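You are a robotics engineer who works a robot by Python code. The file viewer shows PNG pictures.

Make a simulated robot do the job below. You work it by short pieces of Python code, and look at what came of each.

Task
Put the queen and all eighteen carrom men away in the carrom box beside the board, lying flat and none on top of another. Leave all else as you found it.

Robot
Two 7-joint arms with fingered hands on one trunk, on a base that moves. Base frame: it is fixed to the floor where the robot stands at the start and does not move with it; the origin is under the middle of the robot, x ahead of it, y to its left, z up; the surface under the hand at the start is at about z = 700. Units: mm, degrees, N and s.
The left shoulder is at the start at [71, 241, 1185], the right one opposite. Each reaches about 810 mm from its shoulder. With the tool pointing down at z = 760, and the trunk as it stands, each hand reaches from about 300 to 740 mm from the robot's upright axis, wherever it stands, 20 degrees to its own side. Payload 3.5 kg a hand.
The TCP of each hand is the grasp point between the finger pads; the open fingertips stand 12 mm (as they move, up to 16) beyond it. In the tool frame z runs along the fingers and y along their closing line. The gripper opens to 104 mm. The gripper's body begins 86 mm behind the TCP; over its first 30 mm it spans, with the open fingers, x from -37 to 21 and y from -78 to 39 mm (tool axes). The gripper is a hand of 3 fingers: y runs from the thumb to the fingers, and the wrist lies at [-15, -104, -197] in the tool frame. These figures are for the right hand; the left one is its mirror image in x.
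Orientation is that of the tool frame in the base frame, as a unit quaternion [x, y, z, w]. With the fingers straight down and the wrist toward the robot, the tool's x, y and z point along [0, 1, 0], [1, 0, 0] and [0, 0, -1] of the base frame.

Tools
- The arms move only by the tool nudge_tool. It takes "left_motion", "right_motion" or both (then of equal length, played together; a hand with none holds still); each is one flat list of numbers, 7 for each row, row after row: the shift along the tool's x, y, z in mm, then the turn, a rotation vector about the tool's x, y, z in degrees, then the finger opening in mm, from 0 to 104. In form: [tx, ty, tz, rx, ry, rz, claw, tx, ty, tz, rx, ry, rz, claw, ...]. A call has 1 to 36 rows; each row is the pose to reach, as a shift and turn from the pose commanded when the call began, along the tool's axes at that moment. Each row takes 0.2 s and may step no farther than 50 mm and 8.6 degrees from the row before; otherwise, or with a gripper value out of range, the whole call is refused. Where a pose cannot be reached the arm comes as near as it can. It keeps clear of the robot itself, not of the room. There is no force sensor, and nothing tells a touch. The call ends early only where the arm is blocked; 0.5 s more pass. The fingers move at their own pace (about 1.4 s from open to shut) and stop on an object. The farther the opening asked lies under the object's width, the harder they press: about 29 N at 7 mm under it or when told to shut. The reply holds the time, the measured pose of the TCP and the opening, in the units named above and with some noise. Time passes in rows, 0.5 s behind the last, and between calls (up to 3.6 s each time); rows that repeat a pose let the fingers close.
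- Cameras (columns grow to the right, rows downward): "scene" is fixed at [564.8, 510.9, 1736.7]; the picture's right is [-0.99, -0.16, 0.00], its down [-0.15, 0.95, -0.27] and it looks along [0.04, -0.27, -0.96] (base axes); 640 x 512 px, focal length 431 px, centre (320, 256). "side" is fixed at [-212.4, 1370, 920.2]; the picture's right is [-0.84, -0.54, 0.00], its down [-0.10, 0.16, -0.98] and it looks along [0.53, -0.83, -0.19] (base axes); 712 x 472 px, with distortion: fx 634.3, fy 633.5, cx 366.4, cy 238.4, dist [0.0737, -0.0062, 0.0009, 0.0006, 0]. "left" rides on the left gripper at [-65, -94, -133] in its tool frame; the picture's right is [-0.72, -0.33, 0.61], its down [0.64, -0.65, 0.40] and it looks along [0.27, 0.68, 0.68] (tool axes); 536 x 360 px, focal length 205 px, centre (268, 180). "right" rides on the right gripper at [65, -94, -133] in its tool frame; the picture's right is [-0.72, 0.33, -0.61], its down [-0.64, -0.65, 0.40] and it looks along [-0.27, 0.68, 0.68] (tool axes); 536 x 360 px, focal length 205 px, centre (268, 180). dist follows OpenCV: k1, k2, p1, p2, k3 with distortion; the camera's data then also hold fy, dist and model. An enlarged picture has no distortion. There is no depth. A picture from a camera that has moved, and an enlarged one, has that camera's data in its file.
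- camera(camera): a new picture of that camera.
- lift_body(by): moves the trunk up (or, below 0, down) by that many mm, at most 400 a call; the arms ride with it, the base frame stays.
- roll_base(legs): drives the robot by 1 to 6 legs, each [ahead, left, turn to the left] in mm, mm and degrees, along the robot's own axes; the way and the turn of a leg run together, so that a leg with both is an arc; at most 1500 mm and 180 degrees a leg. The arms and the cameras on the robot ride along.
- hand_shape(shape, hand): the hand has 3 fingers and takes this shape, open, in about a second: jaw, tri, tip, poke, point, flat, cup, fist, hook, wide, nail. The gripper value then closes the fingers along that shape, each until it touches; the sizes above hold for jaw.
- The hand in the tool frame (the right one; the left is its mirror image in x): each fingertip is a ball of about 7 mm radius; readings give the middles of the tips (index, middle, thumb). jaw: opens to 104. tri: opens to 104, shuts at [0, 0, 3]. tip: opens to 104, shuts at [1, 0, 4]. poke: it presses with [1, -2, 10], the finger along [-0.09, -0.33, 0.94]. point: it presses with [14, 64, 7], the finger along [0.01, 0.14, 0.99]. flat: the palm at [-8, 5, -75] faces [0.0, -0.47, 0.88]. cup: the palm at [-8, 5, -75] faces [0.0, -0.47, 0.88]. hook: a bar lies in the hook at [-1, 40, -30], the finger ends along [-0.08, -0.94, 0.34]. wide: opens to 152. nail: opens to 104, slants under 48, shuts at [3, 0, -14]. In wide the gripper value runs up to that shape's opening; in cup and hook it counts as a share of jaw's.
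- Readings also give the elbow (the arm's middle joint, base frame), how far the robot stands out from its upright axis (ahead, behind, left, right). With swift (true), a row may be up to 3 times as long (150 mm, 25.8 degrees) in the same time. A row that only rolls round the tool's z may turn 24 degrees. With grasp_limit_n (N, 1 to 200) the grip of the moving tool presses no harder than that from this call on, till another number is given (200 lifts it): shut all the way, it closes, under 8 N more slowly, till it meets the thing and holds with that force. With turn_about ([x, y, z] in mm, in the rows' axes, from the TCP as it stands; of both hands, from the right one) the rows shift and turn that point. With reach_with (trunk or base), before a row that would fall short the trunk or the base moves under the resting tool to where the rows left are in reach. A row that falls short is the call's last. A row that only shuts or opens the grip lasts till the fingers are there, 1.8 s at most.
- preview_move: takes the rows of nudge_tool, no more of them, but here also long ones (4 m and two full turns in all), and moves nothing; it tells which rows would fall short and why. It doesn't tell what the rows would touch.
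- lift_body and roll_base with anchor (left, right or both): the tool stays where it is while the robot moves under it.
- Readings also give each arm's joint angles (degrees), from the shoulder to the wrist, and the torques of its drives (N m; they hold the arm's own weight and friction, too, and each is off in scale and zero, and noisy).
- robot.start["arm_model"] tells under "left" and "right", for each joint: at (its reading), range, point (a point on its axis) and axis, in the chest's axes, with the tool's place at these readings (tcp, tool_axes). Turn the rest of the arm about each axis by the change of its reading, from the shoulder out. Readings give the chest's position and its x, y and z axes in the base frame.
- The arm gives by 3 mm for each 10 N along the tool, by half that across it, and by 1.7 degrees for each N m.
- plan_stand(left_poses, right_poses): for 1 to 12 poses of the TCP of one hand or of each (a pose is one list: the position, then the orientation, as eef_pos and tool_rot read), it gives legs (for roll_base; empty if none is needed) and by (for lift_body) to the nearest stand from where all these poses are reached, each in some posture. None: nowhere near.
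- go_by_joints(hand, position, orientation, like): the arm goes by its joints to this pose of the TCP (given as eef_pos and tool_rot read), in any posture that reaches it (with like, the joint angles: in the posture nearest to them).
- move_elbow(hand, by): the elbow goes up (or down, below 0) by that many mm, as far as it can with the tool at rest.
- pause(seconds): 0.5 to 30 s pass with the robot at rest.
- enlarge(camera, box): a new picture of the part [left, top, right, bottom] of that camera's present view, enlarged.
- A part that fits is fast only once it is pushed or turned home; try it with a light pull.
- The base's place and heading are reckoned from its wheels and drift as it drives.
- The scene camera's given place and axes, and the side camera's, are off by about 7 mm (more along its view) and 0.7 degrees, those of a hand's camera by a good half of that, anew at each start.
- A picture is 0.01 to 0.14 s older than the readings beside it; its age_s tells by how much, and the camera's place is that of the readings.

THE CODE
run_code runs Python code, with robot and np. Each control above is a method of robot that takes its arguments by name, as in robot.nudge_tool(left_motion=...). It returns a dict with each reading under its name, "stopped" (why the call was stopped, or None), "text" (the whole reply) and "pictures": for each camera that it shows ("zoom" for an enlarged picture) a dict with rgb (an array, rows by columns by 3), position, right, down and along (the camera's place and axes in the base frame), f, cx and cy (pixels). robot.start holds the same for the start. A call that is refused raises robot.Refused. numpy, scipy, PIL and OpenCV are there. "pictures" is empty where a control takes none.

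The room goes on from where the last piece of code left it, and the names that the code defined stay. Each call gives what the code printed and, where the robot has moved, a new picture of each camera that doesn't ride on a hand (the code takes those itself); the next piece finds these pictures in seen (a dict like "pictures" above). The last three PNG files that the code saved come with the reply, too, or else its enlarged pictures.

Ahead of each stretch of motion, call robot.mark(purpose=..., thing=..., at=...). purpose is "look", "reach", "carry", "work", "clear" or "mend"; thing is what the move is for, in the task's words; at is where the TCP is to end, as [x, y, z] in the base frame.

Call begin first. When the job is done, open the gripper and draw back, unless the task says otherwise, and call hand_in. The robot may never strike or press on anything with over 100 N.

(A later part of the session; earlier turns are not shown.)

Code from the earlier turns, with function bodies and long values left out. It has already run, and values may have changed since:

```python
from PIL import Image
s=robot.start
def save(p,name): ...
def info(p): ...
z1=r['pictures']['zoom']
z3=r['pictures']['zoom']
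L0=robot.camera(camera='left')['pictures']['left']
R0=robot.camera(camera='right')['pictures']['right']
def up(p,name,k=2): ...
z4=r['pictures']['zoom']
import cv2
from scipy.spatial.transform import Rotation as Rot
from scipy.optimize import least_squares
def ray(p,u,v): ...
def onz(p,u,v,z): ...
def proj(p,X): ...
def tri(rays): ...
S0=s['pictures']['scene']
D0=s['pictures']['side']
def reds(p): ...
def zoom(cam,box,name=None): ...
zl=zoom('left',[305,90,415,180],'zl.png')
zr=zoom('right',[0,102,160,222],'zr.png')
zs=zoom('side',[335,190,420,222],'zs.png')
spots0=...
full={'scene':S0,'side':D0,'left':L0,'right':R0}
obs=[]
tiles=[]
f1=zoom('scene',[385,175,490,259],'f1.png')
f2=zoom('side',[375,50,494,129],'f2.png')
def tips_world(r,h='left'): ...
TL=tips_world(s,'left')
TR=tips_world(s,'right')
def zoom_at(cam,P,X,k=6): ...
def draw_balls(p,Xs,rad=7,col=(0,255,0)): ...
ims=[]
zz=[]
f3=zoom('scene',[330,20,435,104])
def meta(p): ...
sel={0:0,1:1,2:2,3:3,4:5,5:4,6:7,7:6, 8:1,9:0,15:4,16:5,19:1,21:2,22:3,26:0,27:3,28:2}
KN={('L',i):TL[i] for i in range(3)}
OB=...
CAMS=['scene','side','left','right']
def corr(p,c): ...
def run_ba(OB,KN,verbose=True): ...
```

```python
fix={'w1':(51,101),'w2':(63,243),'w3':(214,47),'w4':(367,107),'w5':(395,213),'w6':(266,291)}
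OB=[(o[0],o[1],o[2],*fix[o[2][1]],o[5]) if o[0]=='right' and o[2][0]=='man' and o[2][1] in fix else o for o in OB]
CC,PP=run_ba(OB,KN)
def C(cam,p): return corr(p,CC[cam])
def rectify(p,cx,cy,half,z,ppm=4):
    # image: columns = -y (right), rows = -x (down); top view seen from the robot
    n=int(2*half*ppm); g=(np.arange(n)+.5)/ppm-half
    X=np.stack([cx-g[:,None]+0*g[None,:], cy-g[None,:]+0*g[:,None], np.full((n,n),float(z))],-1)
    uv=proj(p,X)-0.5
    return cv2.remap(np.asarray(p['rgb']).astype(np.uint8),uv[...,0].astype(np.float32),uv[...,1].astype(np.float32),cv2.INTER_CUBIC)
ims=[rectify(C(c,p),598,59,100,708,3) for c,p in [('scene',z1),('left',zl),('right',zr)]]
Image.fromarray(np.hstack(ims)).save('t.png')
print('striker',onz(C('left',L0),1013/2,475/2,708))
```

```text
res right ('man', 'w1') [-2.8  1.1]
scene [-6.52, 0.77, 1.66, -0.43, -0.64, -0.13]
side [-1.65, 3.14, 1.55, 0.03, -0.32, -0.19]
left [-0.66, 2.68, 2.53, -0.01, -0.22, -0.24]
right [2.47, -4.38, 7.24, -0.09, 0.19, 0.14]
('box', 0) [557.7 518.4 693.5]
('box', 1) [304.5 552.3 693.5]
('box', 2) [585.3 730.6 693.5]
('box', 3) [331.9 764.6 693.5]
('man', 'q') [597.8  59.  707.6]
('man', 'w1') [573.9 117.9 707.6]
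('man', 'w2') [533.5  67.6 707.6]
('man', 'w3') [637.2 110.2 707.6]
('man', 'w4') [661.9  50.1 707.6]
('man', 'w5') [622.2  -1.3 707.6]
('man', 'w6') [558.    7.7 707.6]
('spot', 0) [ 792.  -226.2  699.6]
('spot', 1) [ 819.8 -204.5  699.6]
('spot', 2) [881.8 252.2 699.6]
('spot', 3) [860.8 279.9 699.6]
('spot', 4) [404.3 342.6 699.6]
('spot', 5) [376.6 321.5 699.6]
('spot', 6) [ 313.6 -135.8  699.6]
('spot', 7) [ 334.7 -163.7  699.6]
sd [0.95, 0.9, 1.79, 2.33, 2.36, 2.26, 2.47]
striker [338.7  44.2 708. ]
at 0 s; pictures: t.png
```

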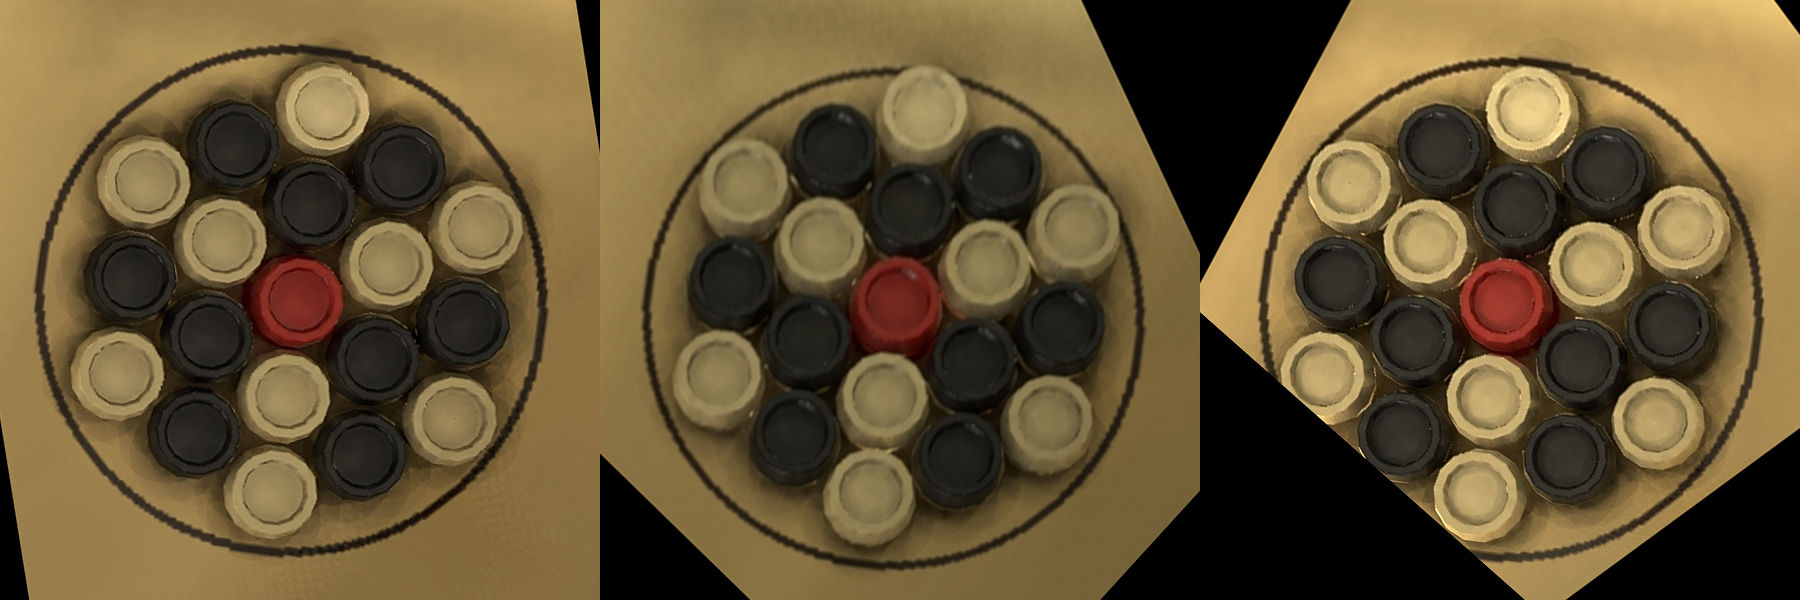

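```python
from scipy import ndimage as ndi
ZB=699.8; ZT=ZB+8
PPM=3
def mk_templates():
    im=rectify(C('scene',z1),598,59,100,ZT,PPM).astype(np.float32)
    T={}
    def px(x,y): return (59-y+100)*PPM-.5,(598-x+100)*PPM-.5
    q=PP[('man','q')][:2]; W=[PP[('man','w%d'%i)][:2] for i in range(1,7)]
    B=[(PP[('man',a)][:2]+PP[('man',b)][:2])/2 for a,b in [('w1','w2'),('w2','w6'),('w6','w5'),('w5','w4'),('w4','w3'),('w3','w1')]]
    n=int(17*PPM); yy,xx=np.mgrid[-n:n+1,-n:n+1]; rr=np.hypot(xx,yy)
    for name,L in (('w',W),('b',B),('r',[q])):
        acc=np.mean([cv2.getRectSubPix(im,(2*n+1,2*n+1),px(*c)) for c in L],0)
        prof=np.array([acc[(abs(rr-k)<0.7)].mean(0) for k in range(n+1)])
        T[name]=np.stack([np.interp(rr,np.arange(n+1),prof[:,c]) for c in range(3)],-1).astype(np.float32)
        print(name,prof[::2,1].round(0))
    return T,rr
TM,RR=mk_templates()
def ring_score(im):
    g=np.log(cv2.GaussianBlur(im.astype(np.float32).mean(-1),(0,0),0.8)+12)
    gx=cv2.Sobel(g,cv2.CV_32F,1,0)/8; gy=cv2.Sobel(g,cv2.CV_32F,0,1)/8
    m2=gx*gx+gy*gy+0.02**2
    c2=(gx*gx-gy*gy)/m2; s2=2*gx*gy/m2
    n=RR.shape[0]//2; yy,xx=np.mgrid[-n:n+1,-n:n+1]; th=np.arctan2(yy,xx); r=RR/PPM
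    w=((r>8)&(r<15.5)).astype(np.float32); w/=w.sum()
    return cv2.filter2D(c2,-1,(w*np.cos(2*th)).astype(np.float32))+cv2.filter2D(s2,-1,(w*np.sin(2*th)).astype(np.float32))
def detect(p,cx,cy,half,z,thr=0.17,name=None):
    im=rectify(p,cx,cy,half,z,PPM); sc=ring_score(im); sc=cv2.GaussianBlur(sc,(0,0),1)
    mx=ndi.maximum_filter(sc,size=int(22*PPM)); out=[]; vis=im.copy()
    for i,j in zip(*np.where((sc==mx)&(sc>thr))):
        if min(i,j)<12*PPM or max(i,j)>sc.shape[0]-12*PPM: continue
        di=.5*(sc[i-1,j]-sc[i+1,j])/(sc[i-1,j]-2*sc[i,j]+sc[i+1,j]); dj=.5*(sc[i,j-1]-sc[i,j+1])/(sc[i,j-1]-2*sc[i,j]+sc[i,j+1])
        col=im[i-15:i+15,j-15:j+15].reshape(-1,3).mean(0)
        k='r' if col[0]>2*col[1] else ('b' if col.mean()<65 else 'w')
        out.append((cx+half-(i+di+.5)/PPM,cy+half-(j+dj+.5)/PPM,k,float(sc[i,j])))
        cv2.circle(vis,(int((j+dj)*16),int((i+di)*16)),int(15.9*PPM*16),(0,255,0),1,cv2.LINE_AA,4)
        cv2.putText(vis,str(len(out)-1),(j-8,i+5),0,.5,(0,200,255),1,cv2.LINE_AA)
    if name: Image.fromarray(vis).save(name)
    return out,vis
men,vis=detect(C('scene',z1),598,59,100,ZT,name='t.png')
for i,m in enumerate(men): print(i,round(m[0],1),round(m[1],1),m[2],round(m[3],2))

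def Rz(yaw):
    a=np.radians(yaw); y=np.array([np.cos(a),np.sin(a),0]); z=np.array([0,0,-1.]); return np.array([np.cross(y,z),y,z]).T
def yaw_of(q):
    R=Rot.from_quat(q).as_matrix(); return np.degrees(np.arctan2(R[1,1],R[0,1]))
cmd={'p':np.array(s['left_eef_pos'],float),'yaw':0.0,'g':104.0}
def rows_of(poses,c=None):
    c=c or cmd; R=Rz(c['yaw']); out=[]
    for x,y,z,yaw,g in poses:
        out+=list(R.T@(np.array([x,y,z])-c['p']))+[0,0,-(yaw-c['yaw']),g]
    return [float(v) for v in out]
for P in [(574,118,700,22),(662,50,700,22),(622,-1,700,22),(622,-1,700,-38),(662,50,700,-38),(533,67,700,-98),(533,67,700,52),(622,-1,700,52),(445,641,660,37),(550,700,660,37),(340,590,660,37),(550,700,660,-8)]:
    r=robot.preview_move(left_motion=rows_of([(*P,42)])); print(P,r['text'][:330].replace('\n',' | '))
```

```text
w [145. 145. 144. 143. 142. 141. 141. 140. 138. 136. 135. 132. 131. 130. 127. 107. 118. 141. 147. 147. 142. 114.  86.  75.  67.  56.]
b [39. 40. 39. 39. 39. 38. 38. 38. 37. 36. 35. 35. 35. 36. 35. 25. 21. 35. 41. 41. 32. 31. 38. 36. 38. 42.]
r [42. 44. 44. 44. 44. 44. 44. 43. 42. 41. 40. 40. 40. 40. 41. 25. 27. 42. 46. 46. 40. 28. 24. 22. 22. 21.]
0 661.1 50.9 w 0.49
1 650.0 81.1 b 0.51
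2 642.1 25.2 b 0.53
3 637.0 109.8 w 0.47
4 630.5 55.7 b 0.5
5 621.8 -0.6 w 0.49
6 617.2 85.1 w 0.51
7 609.9 29.4 w 0.51
8 606.1 115.5 b 0.55
9 597.0 59.6 r 0.54
10 590.6 3.9 b 0.54
11 586.2 89.7 b 0.51
12 578.8 34.4 b 0.5
13 574.4 119.1 w 0.46
14 566.5 63.9 w 0.51
15 558.7 8.2 w 0.51
16 553.6 94.7 b 0.54
17 546.0 38.4 b 0.51
18 534.9 67.5 w 0.45
(574, 118, 700, 22) every row is in reach | left fingertips at the last pose, as now bent (base frame): [[630.0, 134.0, 697.0], [625.0, 150.0, 696.0], [519.0, 95.0, 698.0]]
(662, 50, 700, 22) left hand would fall short: row 1 (row 1: the arm is stretched; short by 23.0 mm and 1.0 degrees; the last pose is in reach with the trunk moved by -100.0 mm; with reach_with the robot looks for a place from which the rows are in reach) | left fingertips at the last pose, as now bent (base frame): [[718.0, 66.0, 697.0], [713.0, 82
(622, -1, 700, 22) left hand would fall short: row 1 (row 1: joint 2 at its end (1 is at the shoulder); short by 13.0 mm and 1.0 degrees; the last pose is in reach with the trunk moved by -100.0 mm; with reach_with the robot looks for a place from which the rows are in reach) | left fingertips at the last pose, as now bent (base frame): [[678.0, 15.
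(622, -1, 700, -38) every row is in reach | left fingertips at the last pose, as now bent (base frame): [[664.0, -42.0, 697.0], [675.0, -29.0, 696.0], [576.0, 35.0, 698.0]]
(662, 50, 700, -38) left hand would fall short: row 1 (row 1: the arm is stretched; short by 20.0 mm and 2.0 degrees; the last pose is in reach with the trunk moved by -100.0 mm; with reach_with the robot looks for a place from which the rows are in reach) | left fingertips at the last pose, as now bent (base frame): [[704.0, 9.0, 697.0], [715.0, 22.
(533, 67, 700, -98) every row is in reach | left fingertips at the last pose, as now bent (base frame): [[519.0, 10.0, 697.0], [536.0, 6.0, 696.0], [541.0, 125.0, 698.0]]
(533, 67, 700, 52) every row is in reach | left fingertips at the last pose, as now bent (base frame): [[574.0, 108.0, 697.0], [561.0, 120.0, 696.0], [497.0, 20.0, 698.0]]
(622, -1, 700, 52) left hand would fall short: row 1 (row 1: joint 2 at its end (1 is at the shoulder); short by 46.0 mm and 7.0 degrees; the last pose is in reach with the trunk moved by -150.0 mm; with reach_with the robot looks for a place from which the rows are in reach) | left fingertips at the last pose, as now bent (base frame): [[663.0, 40.
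(445, 641, 660, 37) every row is in reach | left fingertips at the last pose, as now bent (base frame): [[495.0, 670.0, 658.0], [486.0, 685.0, 657.0], [398.0, 605.0, 659.0]]
(550, 700, 660, 37) left hand would fall short: row 1 (row 1: the arm is stretched; short by 79.0 mm and 5.0 degrees; the last pose is in reach with the trunk moved by -200.0 mm; with reach_with the robot looks for a place from which the rows are in reach) | left fingertips at the last pose, as now bent (base frame): [[600.0, 730.0, 657.0], [591.0, 7
(340, 590, 660, 37) every row is in reach | left fingertips at the last pose, as now bent (base frame): [[390.0, 619.0, 658.0], [381.0, 634.0, 657.0], [293.0, 554.0, 659.0]]
(550, 700, 660, -8) left hand would fall short: row 1 (row 1: the arm is stretched; short by 123.0 mm and 1.0 degrees; the last pose is in reach with the trunk moved by -250.0 mm; with reach_with the robot looks for a place from which the rows are in reach) | left fingertips at the last pose, as now bent (base frame): [[607.0, 685.0, 657.0], [610.0,
at 0 s; pictures: scene, side, t.png
```

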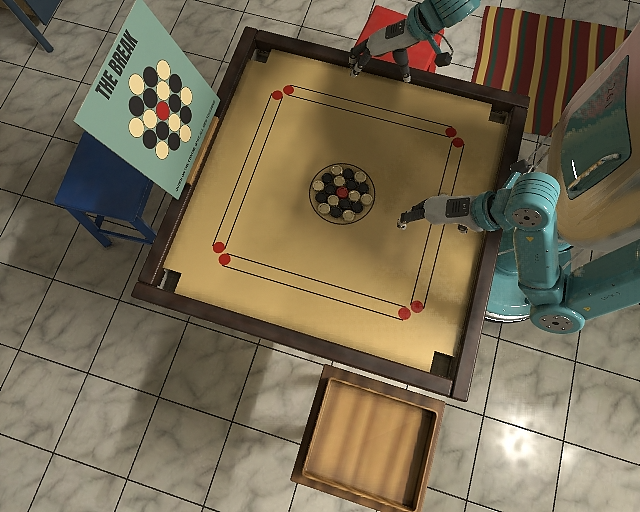

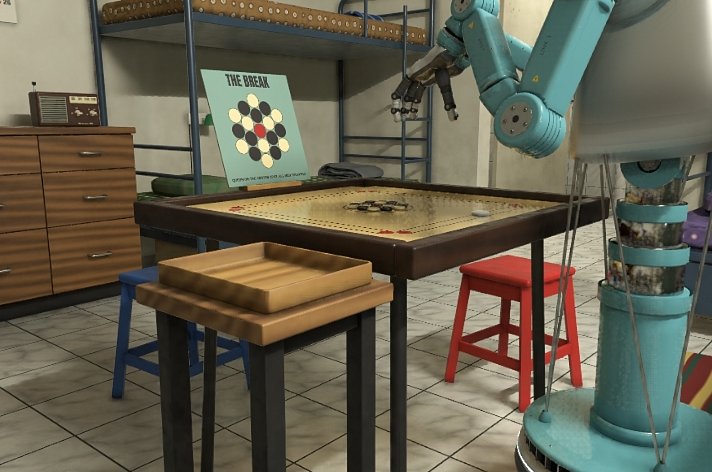

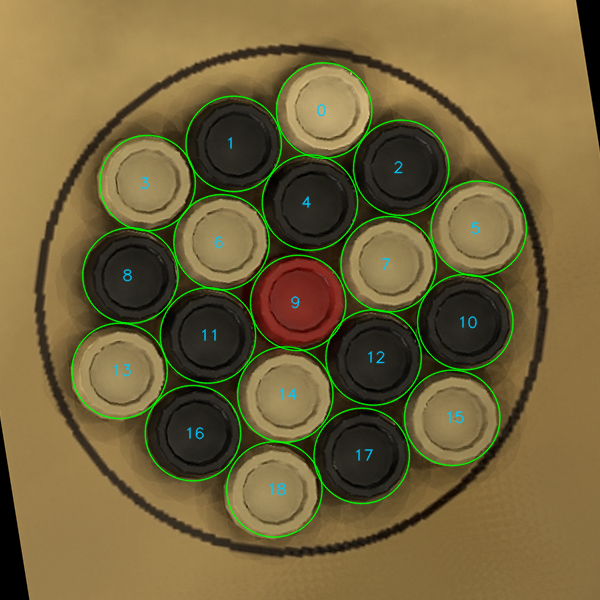

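```python
a=zoom('side',[400,0,712,472],'a.png'); b=zoom('scene',[420,30,640,400],'b.png'); print(meta(a),a['rgb'].shape,meta(b),b['rgb'].shape)
Sc=C('scene',S0)
for uv in [(529,97),(467,401),(131,296),(245,27)]: print(onz(Sc,*uv,722))
def quat(yaw): return Rot.from_matrix(Rz(yaw)).as_quat().tolist()
poses=[[661,51,700]+quat(0),[622,-1,700]+quat(22),[622,-1,700]+quat(-38),[540,700,660]+quat(37),[370,725,660]+quat(37),[340,590,660]+quat(37),[340,590,760]+quat(37),[530,560,660]+quat(37),[500,350,770]+quat(20)]
print(robot.plan_stand(left_poses=poses))
```

```text
{'position': array([-212.4, 1370. ,  920.2]), 'right': array([-0.8, -0.5,  0. ]), 'down': array([-0.1,  0.2, -1. ]), 'along': array([ 0.5, -0.8, -0.2]), 'f': 643.5, 'cx': 346.5, 'cy': 239.9, 'age_s': 0.022} (475, 712, 3) {'position': array([ 564.8,  510.9, 1736.7]), 'right': array([-1. , -0.2,  0. ]), 'down': array([-0.2,  1. , -0.3]), 'along': array([ 0. , -0.3, -1. ]), 'f': 596.3, 'cx': 197.2, 'cy': 312.7, 'age_s': 0.02} (512, 640, 3)
[ 141.6 -288.8  722. ]
[249.3 517.7 722. ]
[1055.8  409.1  722. ]
[ 947.8 -396.4  722. ]
{'stopped': None, 'text': 'legs: []\nby: -200.0', 'legs': [], 'by': -200.0, 'pictures': {}}
at 0 s; pictures: scene, side, a.png, b.png
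```

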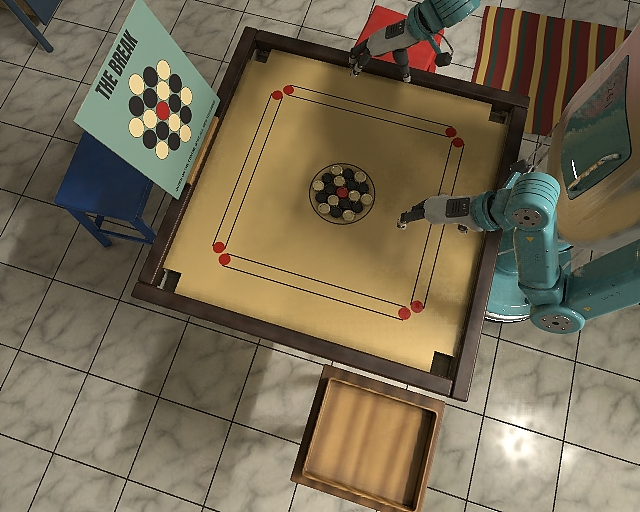

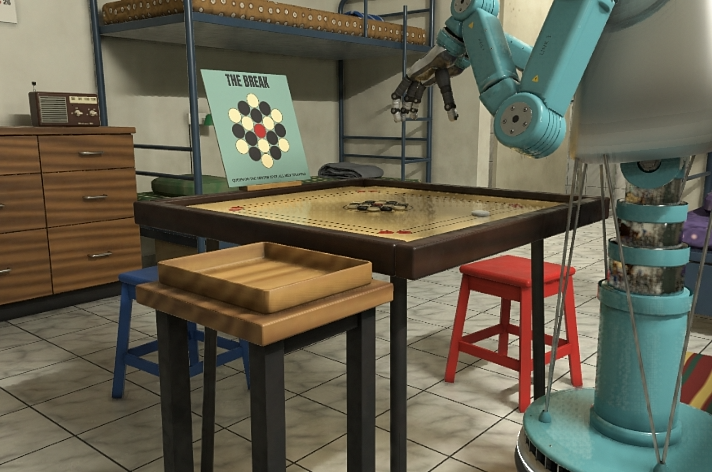

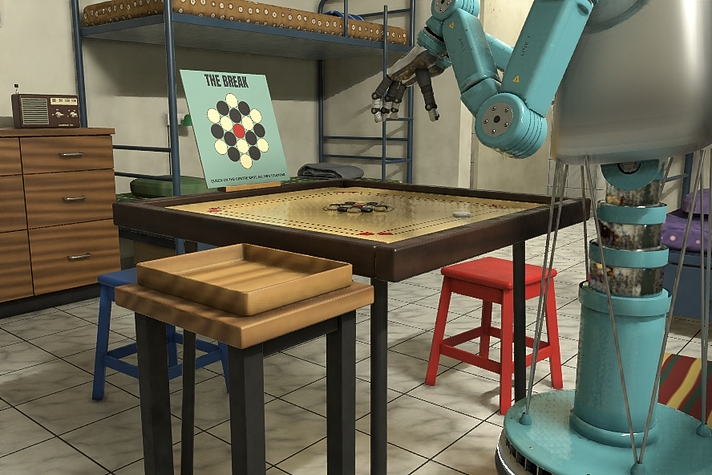

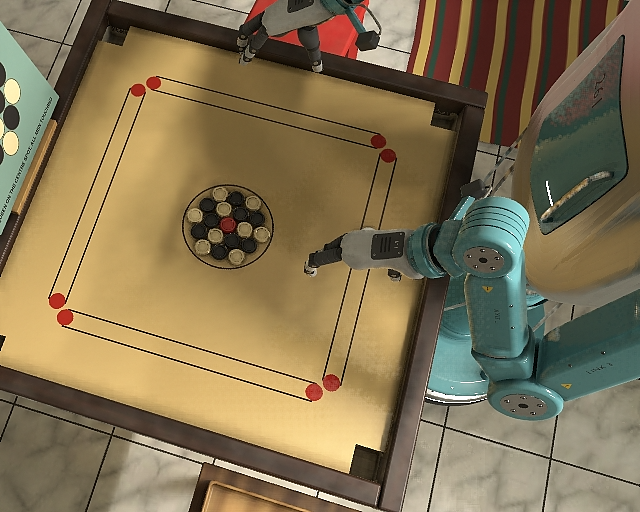

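```python
import re,time
def need(P):
    t=robot.preview_move(left_motion=rows_of([(*P,42)]))['text']
    if 'every row is in reach' in t: return 0
    m=re.search(r'trunk moved by (-?[\d.]+)',t); return float(m.group(1)) if m else None
t0=time.time()
for x in range(620,860,15): print(x,need((x,226,700,0)),end='; ')
print(time.time()-t0)
B=[PP[('box',k)][:2] for k in range(4)]
bc=np.mean(B,0); bu=(B[0]-B[1]+B[2]-B[3])/2; bv=(B[2]-B[0]+B[3]-B[1])/2
print(bc,np.linalg.norm(bu),np.linalg.norm(bv),np.degrees(np.arctan2(bu[1],bu[0])))
bu/=np.linalg.norm(bu); bv/=np.linalg.norm(bv)
for v in (66,22,-22,-66):
    print([need((*(bc+u*bu+v*bv),658,40)) for u in (-88,-44,0,44,88)])
for P in [(661,51,698,-8),(661,51,698,22),(661,51,698,-38),(622,-1,698,22),(642,25,698,22),(650,81,698,22),(650,81,698,-38),(650,81,698,-68)]: print(P,need(P))
```

```text
620 0; 635 0; 650 0; 665 0; 680 0; 695 -100.0; 710 -100.0; 725 -150.0; 740 -150.0; 755 -150.0; 770 -200.0; 785 -200.0; 800 -250.0; 815 -250.0; 830 -200.0; 845 -250.0; 4.514139175415039
[444.9 641.5] 255.59324083024433 214.04390439625556 -7.638265929639936
[0, -100.0, -100.0, -150.0, -200.0]
[0, 0, 0, -100.0, -100.0]
[0, 0, 0, 0, None]
[0, 0, 0, 0, 0]
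(661, 51, 698, -8) -100.0
(661, 51, 698, 22) -100.0
(661, 51, 698, -38) -100.0
(622, -1, 698, 22) -100.0
(642, 25, 698, 22) -100.0
(650, 81, 698, 22) -100.0
(650, 81, 698, -38) -100.0
(650, 81, 698, -68) -150.0
at 0 s; pictures: scene, side
```

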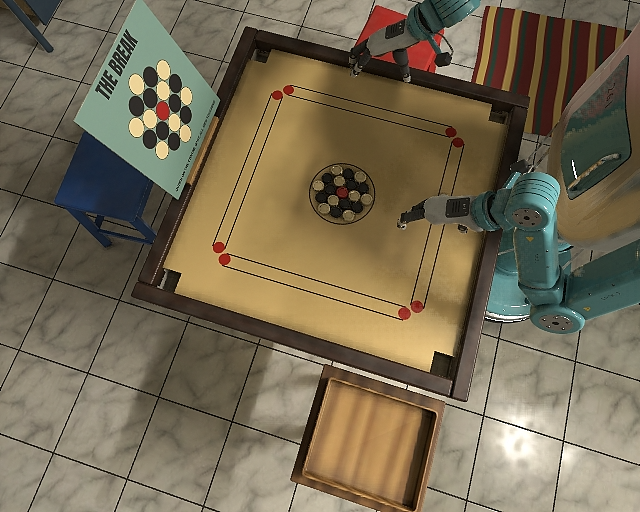

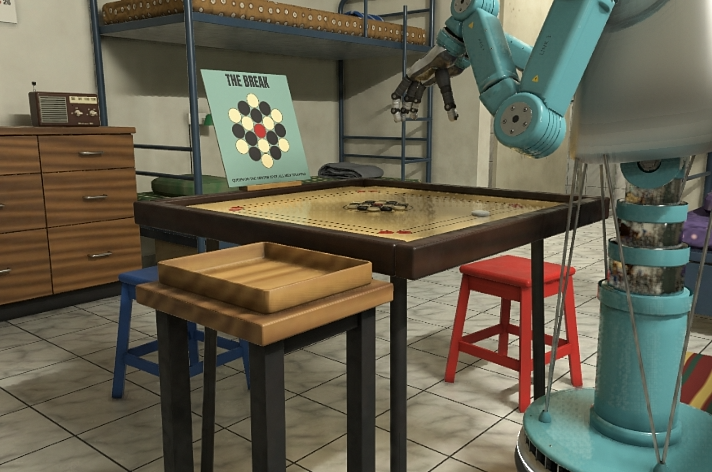

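```python
LOG=[]
def brief(r):
    print('t',r['time'],'stop',r['stopped'],'pos',r['left_eef_pos'],'yaw',round(yaw_of(r['left_tool_rot']),1),'open',r['left_opening'],'tips',np.array(r['left_fingertips']).tolist(),'elbow',r['left_elbow'],'chest',r['chest position'])
def go(poses,**kw):
    global last
    r=robot.nudge_tool(left_motion=rows_of(poses),**kw); last=r
    x,y,z,yaw,g=poses[-1]; cmd.update(p=np.array([x,y,z],float),yaw=float(yaw),g=float(g)); LOG.append((poses,meta({k:v for k,v in r.items() if k!='pictures'})))
    if r['stopped']: print('STOPPED',r['text'])
    return r
def ease(a,b,n):
    t=np.arange(1,n+1)/n; w=0.5*t+0.5*(1-np.cos(np.pi*t))/2
    return [tuple(np.array(a)+(np.array(b)-np.array(a))*k) for k in w]
def cur(): return (*cmd['p'],cmd['yaw'],cmd['g'])
robot.mark(purpose='reach',thing='carrom man',at=[574,119,705])
r=robot.hand_shape(shape='nail',hand='left'); brief(r); print(r['text'])
cmd['g']=r['left_opening']
r=go(ease(cur(),(569,131,860,22,42),6)); brief(r)
r=robot.lift_body(by=-120,anchor='right'); brief(r); print(r['text']); last=r
```

```text
t 0.9 stop None pos [402.4, 194.0, 916.5] yaw 0.0 open 103.1 tips [[-0.4, 58.0, 3.0], [8.6, -4.0, -42.9], [-0.6, -58.8, 2.1]] elbow [149.2, 309.3, 901.7] chest [50.6, -0.0, 1189.1]
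time: 0.9
left_eef_pos: [402.4, 194.0, 916.5]
left_tool_rot: [0.707, 0.707, 0.0, 0.0]
left_opening: 103.1
left_shape: nail
left_fingertips: [[-0.4, 58.0, 3.0], [8.6, -4.0, -42.9], [-0.6, -58.8, 2.1]]
left_joint angles: [17.9, 14.6, -15.4, 142.8, 5.9, -112.5, 22.7]
left_joint torques: [6.64, 1.26, 2.18, 3.32, -0.22, 0.51, 0.01]
left_elbow: [149.2, 309.3, 901.7]
right_eef_pos: [551.2, -136.5, 923.4]
right_tool_rot: [0.707, 0.707, 0.0, 0.0]
right_opening: 103.5
right_shape: jaw
right_fingertips: [[5.5, 57.8, 3.2], [-11.8, 59.3, 4.1], [0.0, -59.4, 2.0]]
right_joint angles: [62.6, 31.2, -57.2, 107.0, 31.3, -89.8, 57.0]
right_joint torques: [12.86, -0.22, 5.22, 2.0, -0.51, 0.41, 0.11]
right_elbow: [299.1, -373.3, 1040.8]
trunk travel left (down, up): [-282.0, 472.0]
robot x, y, heading: [2.1, -0.5, -0.3]
stands out: [627.0, 240.0, 371.0, 448.0]
chest position: [50.6, -0.0, 1189.1]
chest axes: [[0.9899, 0.0, -0.142], [0.0, 1.0, 0.0], [0.142, 0.0, 0.9899]]
t 2.6 stop None pos [567.0, 132.9, 861.3] yaw 21.9 open 42.5 tips [[-0.9, 27.5, -14.0], [8.9, -3.4, -48.1], [-0.7, -28.3, -15.2]] elbow [266.2, 275.3, 956.9] chest [50.5, -0.0, 1189.3]
t 5.1 stop None pos [568.7, 131.2, 740.3] yaw 21.9 open 41.6 tips [[-0.9, 27.5, -14.0], [8.4, -4.1, -47.4], [-2.3, -29.4, -14.8]] elbow [251.5, 214.9, 796.2] chest [93.6, -0.4, 1066.9]
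time: 5.1
left_eef_pos: [568.7, 131.2, 740.3]
left_tool_rot: [0.56, 0.828, 0.0, 0.0]
left_opening: 41.6
left_shape: nail
left_fingertips: [[-0.9, 27.5, -14.0], [8.4, -4.1, -47.4], [-2.3, -29.4, -14.8]]
left_joint angles: [37.6, -2.4, -24.0, 105.5, -19.4, -99.6, 38.7]
left_joint torques: [9.69, -1.48, 1.09, 4.65, -0.48, 0.37, -0.04]
left_elbow: [251.5, 214.9, 796.2]
right_eef_pos: [549.8, -135.1, 923.5]
right_tool_rot: [0.707, 0.707, 0.0, 0.0]
right_opening: 103.5
right_shape: jaw
right_fingertips: [[5.5, 57.8, 3.2], [-11.8, 59.3, 4.1], [0.0, -59.4, 2.0]]
right_joint angles: [79.7, 29.2, -47.5, 118.1, 42.6, -110.9, 58.6]
right_joint torques: [12.47, -1.35, 5.33, 0.06, -0.51, 0.42, 0.09]
right_elbow: [366.9, -368.4, 962.0]
trunk travel left (down, up): [-162.0, 592.0]
robot x, y, heading: [2.1, -0.5, -0.3]
stands out: [635.0, 240.0, 297.0, 442.0]
chest position: [93.6, -0.4, 1066.9]
chest axes: [[0.9647, 0.0, -0.2635], [0.0, 1.0, 0.0001], [0.2635, -0.0001, 0.9647]]
at 5 s; pictures: scene, side
```

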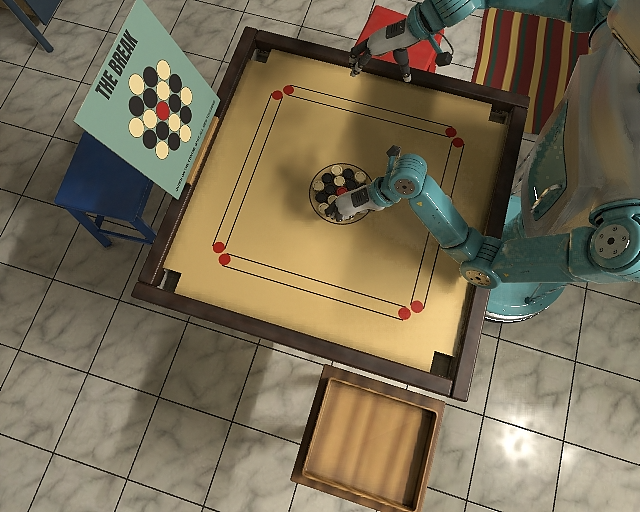

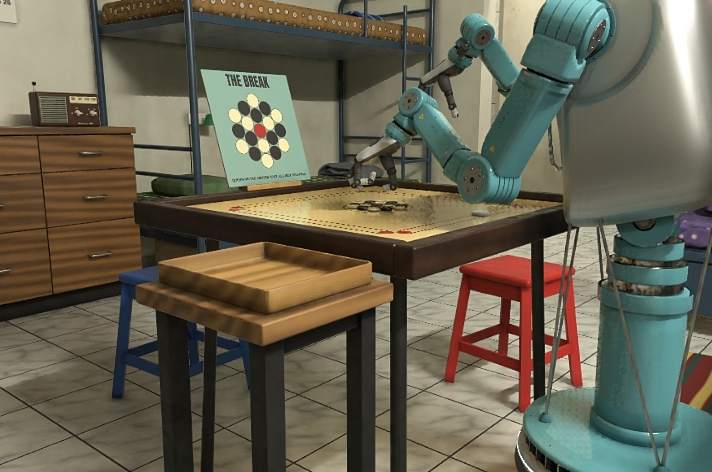

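```python
T=tips_world(last); print(T)
Lp=robot.camera(camera='left')['pictures']['left']; Rp=robot.camera(camera='right')['pictures']['right']
mid=(T[0]+T[2])/2
g1=zoom_at('side',C('side',D0),mid-[0,0,15],7); g2=zoom_at('left',C('left',Lp),mid-[0,0,15],2.2); g3=zoom_at('right',C('right',Rp),mid-[0,0,15],3)
Image.fromarray(draw_balls(C('side',g1),T)).save('a.png')
Image.fromarray(cv2.resize(np.hstack([draw_balls(C('left',g2),T),draw_balls(C('right',g3),T)]),None,fx=1.5,fy=1.5)).save('b.png')
g4=zoom('side',[420,100,660,260]); Image.fromarray(draw_balls(C('side',g4),[np.array(last['left_elbow'])],50)).save('c.png')
print(meta(g1),proj(C('side',g1),T))
```

```text
[[594.6 140.6 754.3]
 [561.8 137.5 787.7]
 [542.3 118.1 755.1]]
{'position': array([-212.4, 1370. ,  920.2]), 'right': array([-0.8, -0.5,  0. ]), 'down': array([-0.1,  0.2, -1. ]), 'along': array([ 0.5, -0.8, -0.2]), 'f': 4424.0, 'cx': 309.8, 'cy': 540.2, 'age_s': 0.046} [[270.5 190.3]
 [359.3  94.2]
 [439.9 191.4]]
at 5 s; pictures: a.png, b.png, c.png
```

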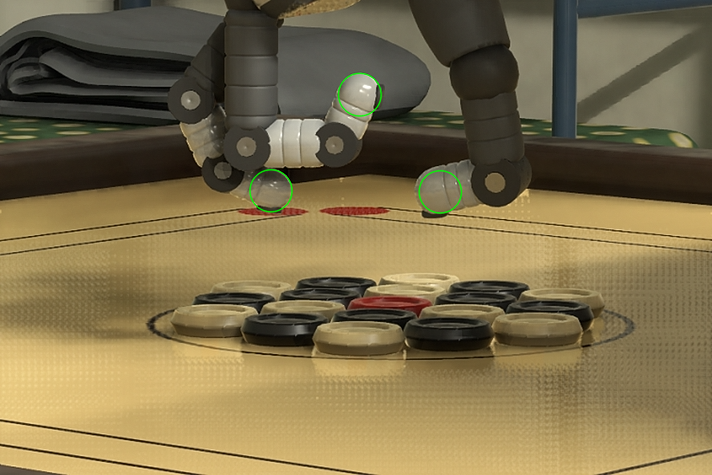

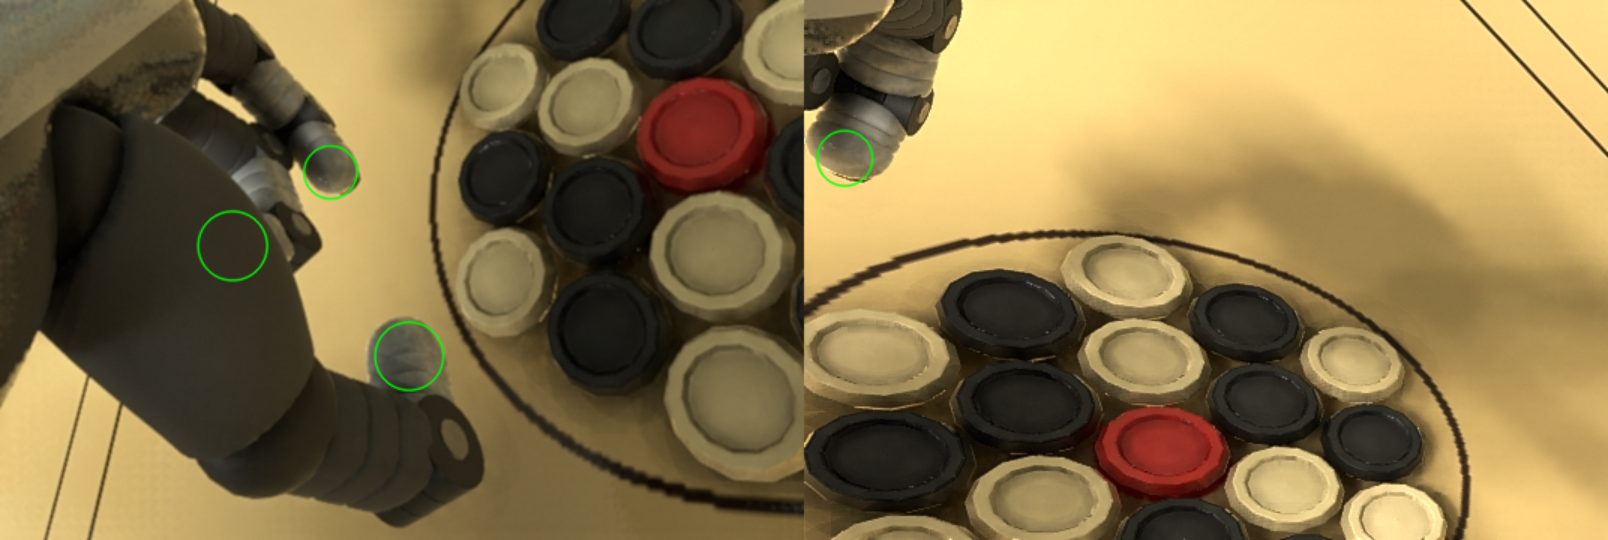

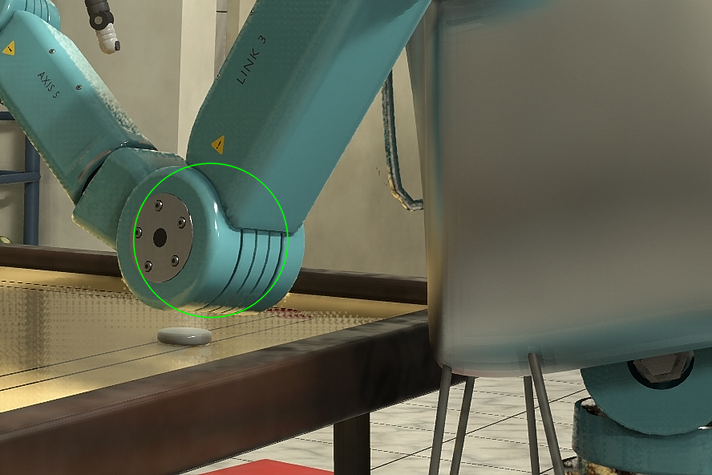

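```python
AM=s['arm_model']['left']; AT=np.array(AM['at']); PT=np.array(AM['point']); AX=np.array(AM['axis']); AX/=np.linalg.norm(AX,axis=1)[:,None]; RG=np.array(AM['range'])
def fk(q,r):
    R=np.eye(3);t=np.zeros(3);pts=[]
    for i in range(7):
        pts.append(R@PT[i]+t)
        Ri=Rot.from_rotvec(AX[i]*np.radians(q[i]-AT[i])).as_matrix()
        t=R@(PT[i]-Ri@PT[i])+t; R=R@Ri
    Rc=np.array(r['chest axes']).T; pc=np.array(r['chest position'])
    return Rc@(R@np.array(AM['tcp'])+t)+pc, Rc@R@np.array(AM['tool_axes']).T, np.array(pts)@Rc.T+pc
p,R,pts=fk(last['left_joint angles'],last); print(p,pts)
def ik(P,yaw,q0,r,ez=None,w=0.02):
    def f(q):
        p,R,pts=fk(q,r); e=list(p-P)+list(200*Rot.from_matrix(R@Rz(yaw).T).as_rotvec())+list(w*(q-q0))
        if ez is not None: e.append(0.2*(pts[3][2]-ez))
        return e
    so=least_squares(f,np.clip(q0,RG[:,0]+.1,RG[:,1]-.1),bounds=(RG[:,0],RG[:,1])); p,R,pts=fk(so.x,r)
    return so.x,pts[3],np.linalg.norm(p-P)
q0=np.array(last['left_joint angles'])
for P,yaw in [((574,119,694),22),((535,67,694),-30),((520,350,760),25),((445,641,660),37),((380,590,660),-8),((380,590,660),82)]:
    for ez in (None,850,900):
        q,e,err=ik(np.array(P),yaw,q0,last,ez); print(P,yaw,ez,q,e,round(err,1))
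print(robot.preview_move(left_motion=rows_of([(574,119,694,22,42)],dict(p=np.array([569,131,740.]),yaw=22))))
zb=zoom('scene',[285,360,455,512]); im=rectify(C('scene',zb),445,641,170,693.5,3); Image.fromarray(im).save('a.png')
zb2=zoom('side',[150,230,390,330],'b.png')
```

```text
[567.7 130.5 739.3] [[ 112.9  173.1 1061.6]
 [ 112.9  240.1 1061.7]
 [ 147.3  236.3  978. ]
 [ 251.4  215.8  793.3]
 [ 331.3  177.6  823.6]
 [ 465.2  105.6  936.5]
 [ 495.9  117.9  892.6]]
(574, 119, 694) 22 None [ 35.3  -2.8 -25.4  98.3 -20.6 -91.5  42.9] [240.3 213.1 788.1] 0.0
(574, 119, 694) 22 850 [ 55.7  20.1 -58.2  98.3   8.3 -95.1  75.5] [313.5 321.  849.6] 0.0
(574, 119, 694) 22 900 [ 69.1  25.4 -76.1  98.3  20.7 -91.5  89.5] [346.7 344.1 899.5] 0.0
(535, 67, 694) -30 None [ 33.9   8.2 -28.6 106.2  15.5 -81.    3.6] [232.7 269.8 785. ] 0.0
(535, 67, 694) -30 850 [ 52.5  27.7 -56.7 106.2  28.3 -70.3  30.6] [293.7 359.1 849.7] 0.0
(535, 67, 694) -30 900 [ 66.4  33.2 -74.7 106.2  32.7 -63.1  43.9] [326.  381.9 899.6] 0.0
(520, 350, 760) 25 None [ 26.8  16.9   5.8 121.8   3.2 -99.9  22.1] [198.3 330.8 785.5] 0.0
(520, 350, 760) 25 850 [ 28.5  43.1 -12.2 121.8  20.4 -94.1  49.8] [191.4 441.9 849.8] 0.0
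(520, 350, 760) 25 900 [ 34.9  55.5 -25.5 121.8  27.4 -88.4  62.5] [198.2 481.5 899.8] 0.0
(445, 641, 660) 37 None [ 15.6  32.4  37.8  83.6  25.1 -66.7   0.8] [136.8 416.6 816.6] 0.0
(445, 641, 660) 37 850 [  6.7  43.3  27.7  83.6  33.7 -59.8  14.4] [106.8 456.6 849.8] 0.0
(445, 641, 660) 37 900 [ -1.5  56.2  17.3  83.6  41.2 -50.7  28.9] [ 92.7 495.3 899.8] 0.0
(380, 590, 660) -8 None [ 12.2  27.1  54.6  86.6  50.  -86.5 -55.9] [115.8 398.3 803.3] 0.0
(380, 590, 660) -8 850 [ -5.1  40.1  42.   86.6  68.7 -68.5 -45.1] [ 56.8 449.1 849.7] 0.0
(380, 590, 660) -8 900 [-17.3  50.9  35.   86.6  81.3 -54.2 -40.7] [ 37.2 484.5 899.5] 0.0
(380, 590, 660) 82 None [ 13.1  16.7  36.6 104.7 -12.  -87.2  45.9] [125.4 343.1 777. ] 0.0
(380, 590, 660) 82 850 [ -2.6  43.1  18.8 104.7   9.7 -87.9  77.7] [ 73.1 452.9 849.7] 0.0
(380, 590, 660) 82 900 [ -7.9  55.9  11.6 104.7  18.8 -84.4  91.6] [ 74.  493.1 899.7] 0.0
{'stopped': None, 'text': 'every row is in reach\nleft fingertips at the last pose, as now bent (base frame): [[600.0, 128.0, 708.0], [567.0, 125.0, 741.0], [548.0, 107.0, 709.0]]', 'every row is in reach': '', 'left fingertips at the last pose, as now bent (base frame)': [[600.0, 128.0, 708.0], [567.0, 125.0, 741.0], [548.0, 107.0, 709.0]], 'pictures': {}}
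at 5 s; pictures: scene, side, a.png, b.png
```

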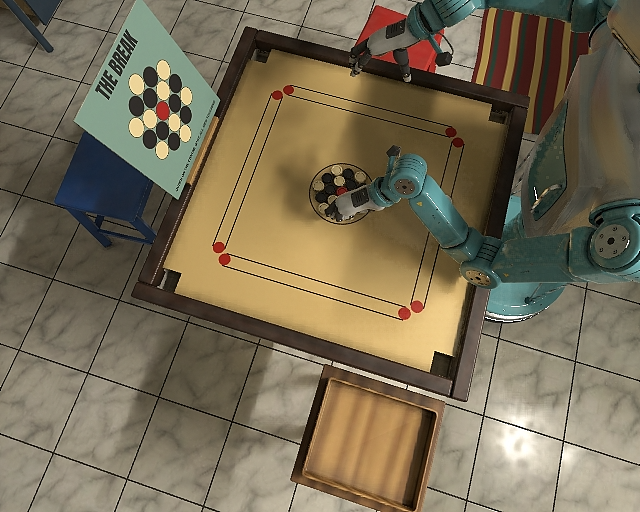

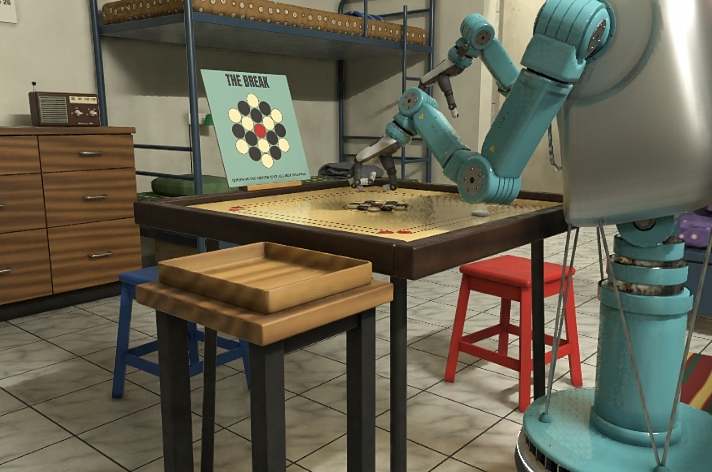

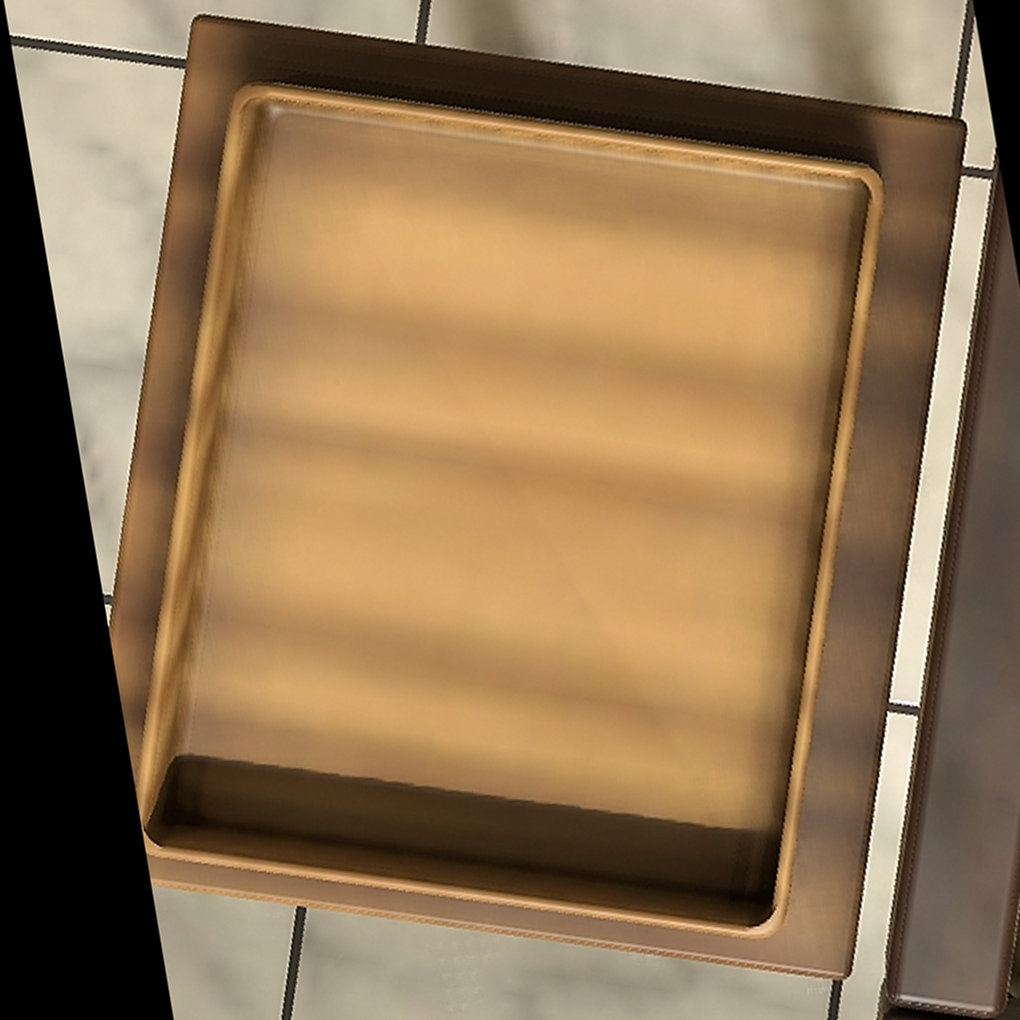

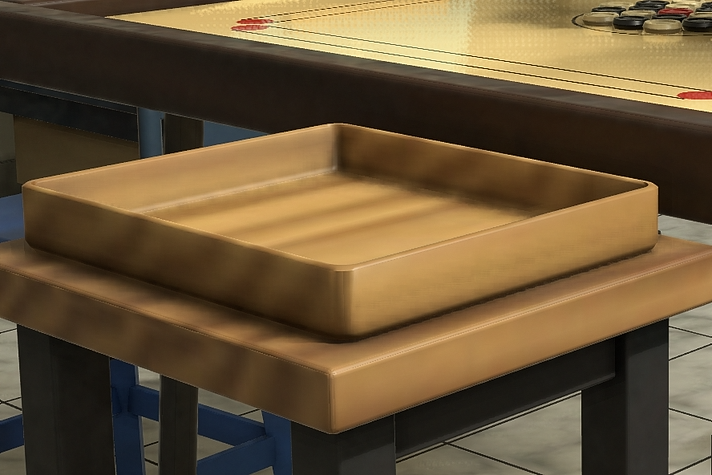

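```python
mL,_=detect(C('left',g2),590,90,70,ZT,thr=0.3)
M=np.array([m[:2] for m in men])
for m in mL:
    i=np.argmin(np.linalg.norm(M-m[:2],axis=1)); print(i,np.array(m[:2])-M[i],round(m[3],2))
fz=zoom('scene',[430,360,510,424]); gz=zoom('side',[360,215,450,275])
Image.fromarray(np.hstack([fz['rgb'][:475],gz['rgb'][:475]])).save('a.png')
BC=np.array([444.2,641.2]); BA=-7.8; HU,HV=125.5,104.5
bu=np.array([np.cos(np.radians(BA)),np.sin(np.radians(BA))]); bv=np.array([-bu[1],bu[0]])
RP=15.9
SH=np.array([113,240,1062.])
def segd(P,a,b):
    d=b-a; t=np.clip(((P-a)*d).sum(-1)/(d*d).sum(-1),0,1); return np.linalg.norm(P-a-t[...,None]*d,axis=-1)
WALLPTS=np.array([[0,-47,10.5],[0,51,8.5],[20,37,9.5],[0,0,RP+2]])
def margins(X):
    # X rows: u,v,angle of pinch axis in box frame (deg); returns all gaps
    P=X[:,:2]; a=np.radians(X[:,2]); y=np.stack([np.cos(a),np.sin(a)],1); x=np.stack([-y[:,1],y[:,0]],1); n=len(X)
    I,J=np.tril_indices(n,-1) # I placed later than J
    g=[np.linalg.norm(P[I]-P[J],axis=1)-2*RP,
       segd(P[J],P[I]-28*y[I],P[I]-46*y[I])-10-RP, segd(P[J],P[I]+26*y[I],P[I]+41*y[I])-8-RP]
    for wx,wy,wr in WALLPTS:
        Q=P+wx*x+wy*y; g+=[HU-abs(Q[:,0])-wr,HV-abs(Q[:,1])-wr]
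    W=P-104*y+15*x; W=BC+W[:,:1]*bu+W[:,1:]*bv
    g.append((568-np.hypot(np.linalg.norm(W-SH[:2],axis=1),SH[2]-855))*0.5+4)
    return np.concatenate(g)
from scipy.optimize import minimize
def opt(X,m=5,lo=-5,hi=95,it=40):
    n=len(X); sc=np.array([1,1,1.3])
    f=lambda z:np.minimum(margins(z.reshape(n,3)*sc)-m,0)
    lb=np.tile([-110,-90,lo/1.3],n);ub=np.tile([110,90,hi/1.3],n)
    so=least_squares(f,np.clip((X/sc).ravel(),lb+1e-3,ub-1e-3),bounds=(lb,ub),max_nfev=it); return so.x.reshape(n,3)*sc,so.cost
import os; print(os.cpu_count())
t0=time.time(); rng=np.random.default_rng(0)
X=np.c_[rng.uniform(-90,90,19),rng.uniform(-75,75,19),rng.uniform(0,90,19)]
X,c=opt(X); print(c,margins(X).min(),time.time()-t0)
import shutil; print(shutil.which('gcc'),shutil.which('g++'))
```

```text
1 [-5.6 -1.1] 0.32
3 [-0.8 -0.1] 0.41
4 [-4.8 -1. ] 0.43
6 [-0.8 -0.7] 0.5
8 [-2.2 -1.2] 0.47
9 [-0.3 -1.6] 0.51
11 [-1.8 -1.3] 0.45
13 [-2.3  0. ] 0.44
14 [-1.6 -0.4] 0.55
16 [-1.6 -1.8] 0.48
18 [-0.8  0.9] 0.51
2
7.645870511581847 3.1384148189090624 1.7893726825714111
None None
at 5 s; pictures: a.png
```

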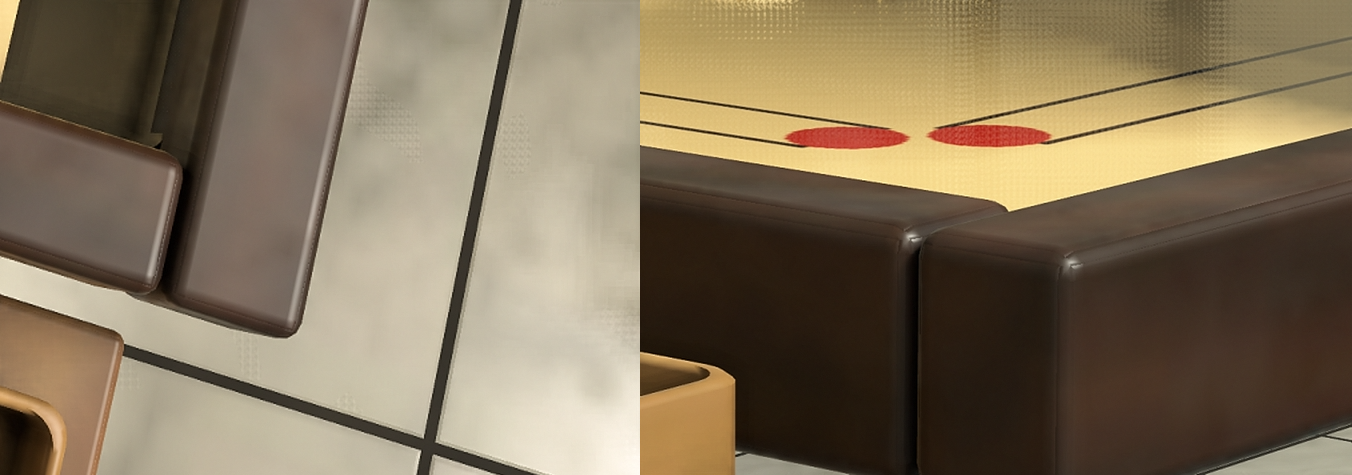

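```python
print('frame corner',tri([ray(C('scene',fz),291,327),ray(C('side',gz),1070-640,262)]))
t0=time.time(); pool=[]
while time.time()-t0<45:
    X=np.c_[rng.uniform(-90,90,19),rng.uniform(-75,75,19),rng.uniform(0,90,19)]
    X,c=opt(X,m=8,lo=0,hi=90,it=25); pool.append((c,X))
pool.sort(key=lambda a:a[0]); print([(round(c),round(margins(X).min(),1)) for c,X in pool[:8]],len(pool))
def draw_layout(X,name):
    k=3; im=np.full((700,820,3),255,np.uint8); f=lambda p:(int(410+k*p[0]),int(350-k*p[1]))
    cv2.rectangle(im,f((-HU,-HV)),f((HU,HV)),(0,0,0),2)
    for i,(u,v,a) in enumerate(X):
        y=np.array([np.cos(np.radians(a)),np.sin(np.radians(a))]);p=np.array([u,v])
        cv2.circle(im,f(p),int(k*RP),(0,0,200),2); cv2.line(im,f(p-56*y),f(p+49*y),(220,120,0),1); cv2.putText(im,str(i),f(p),0,.7,(0,0,0),2)
    Image.fromarray(im).save(name)
draw_layout(pool[0][1],'a.png')
```

```text
frame corner (array([248.7, 517.5, 716.7]), [0.4, 0.4])
[(71, np.float64(4.5)), (154, np.float64(2.2)), (161, np.float64(2.8)), (176, np.float64(3.9)), (176, np.float64(2.4)), (192, np.float64(2.0)), (206, np.float64(2.1)), (218, np.float64(1.2))] 50
at 5 s; pictures: a.png
```

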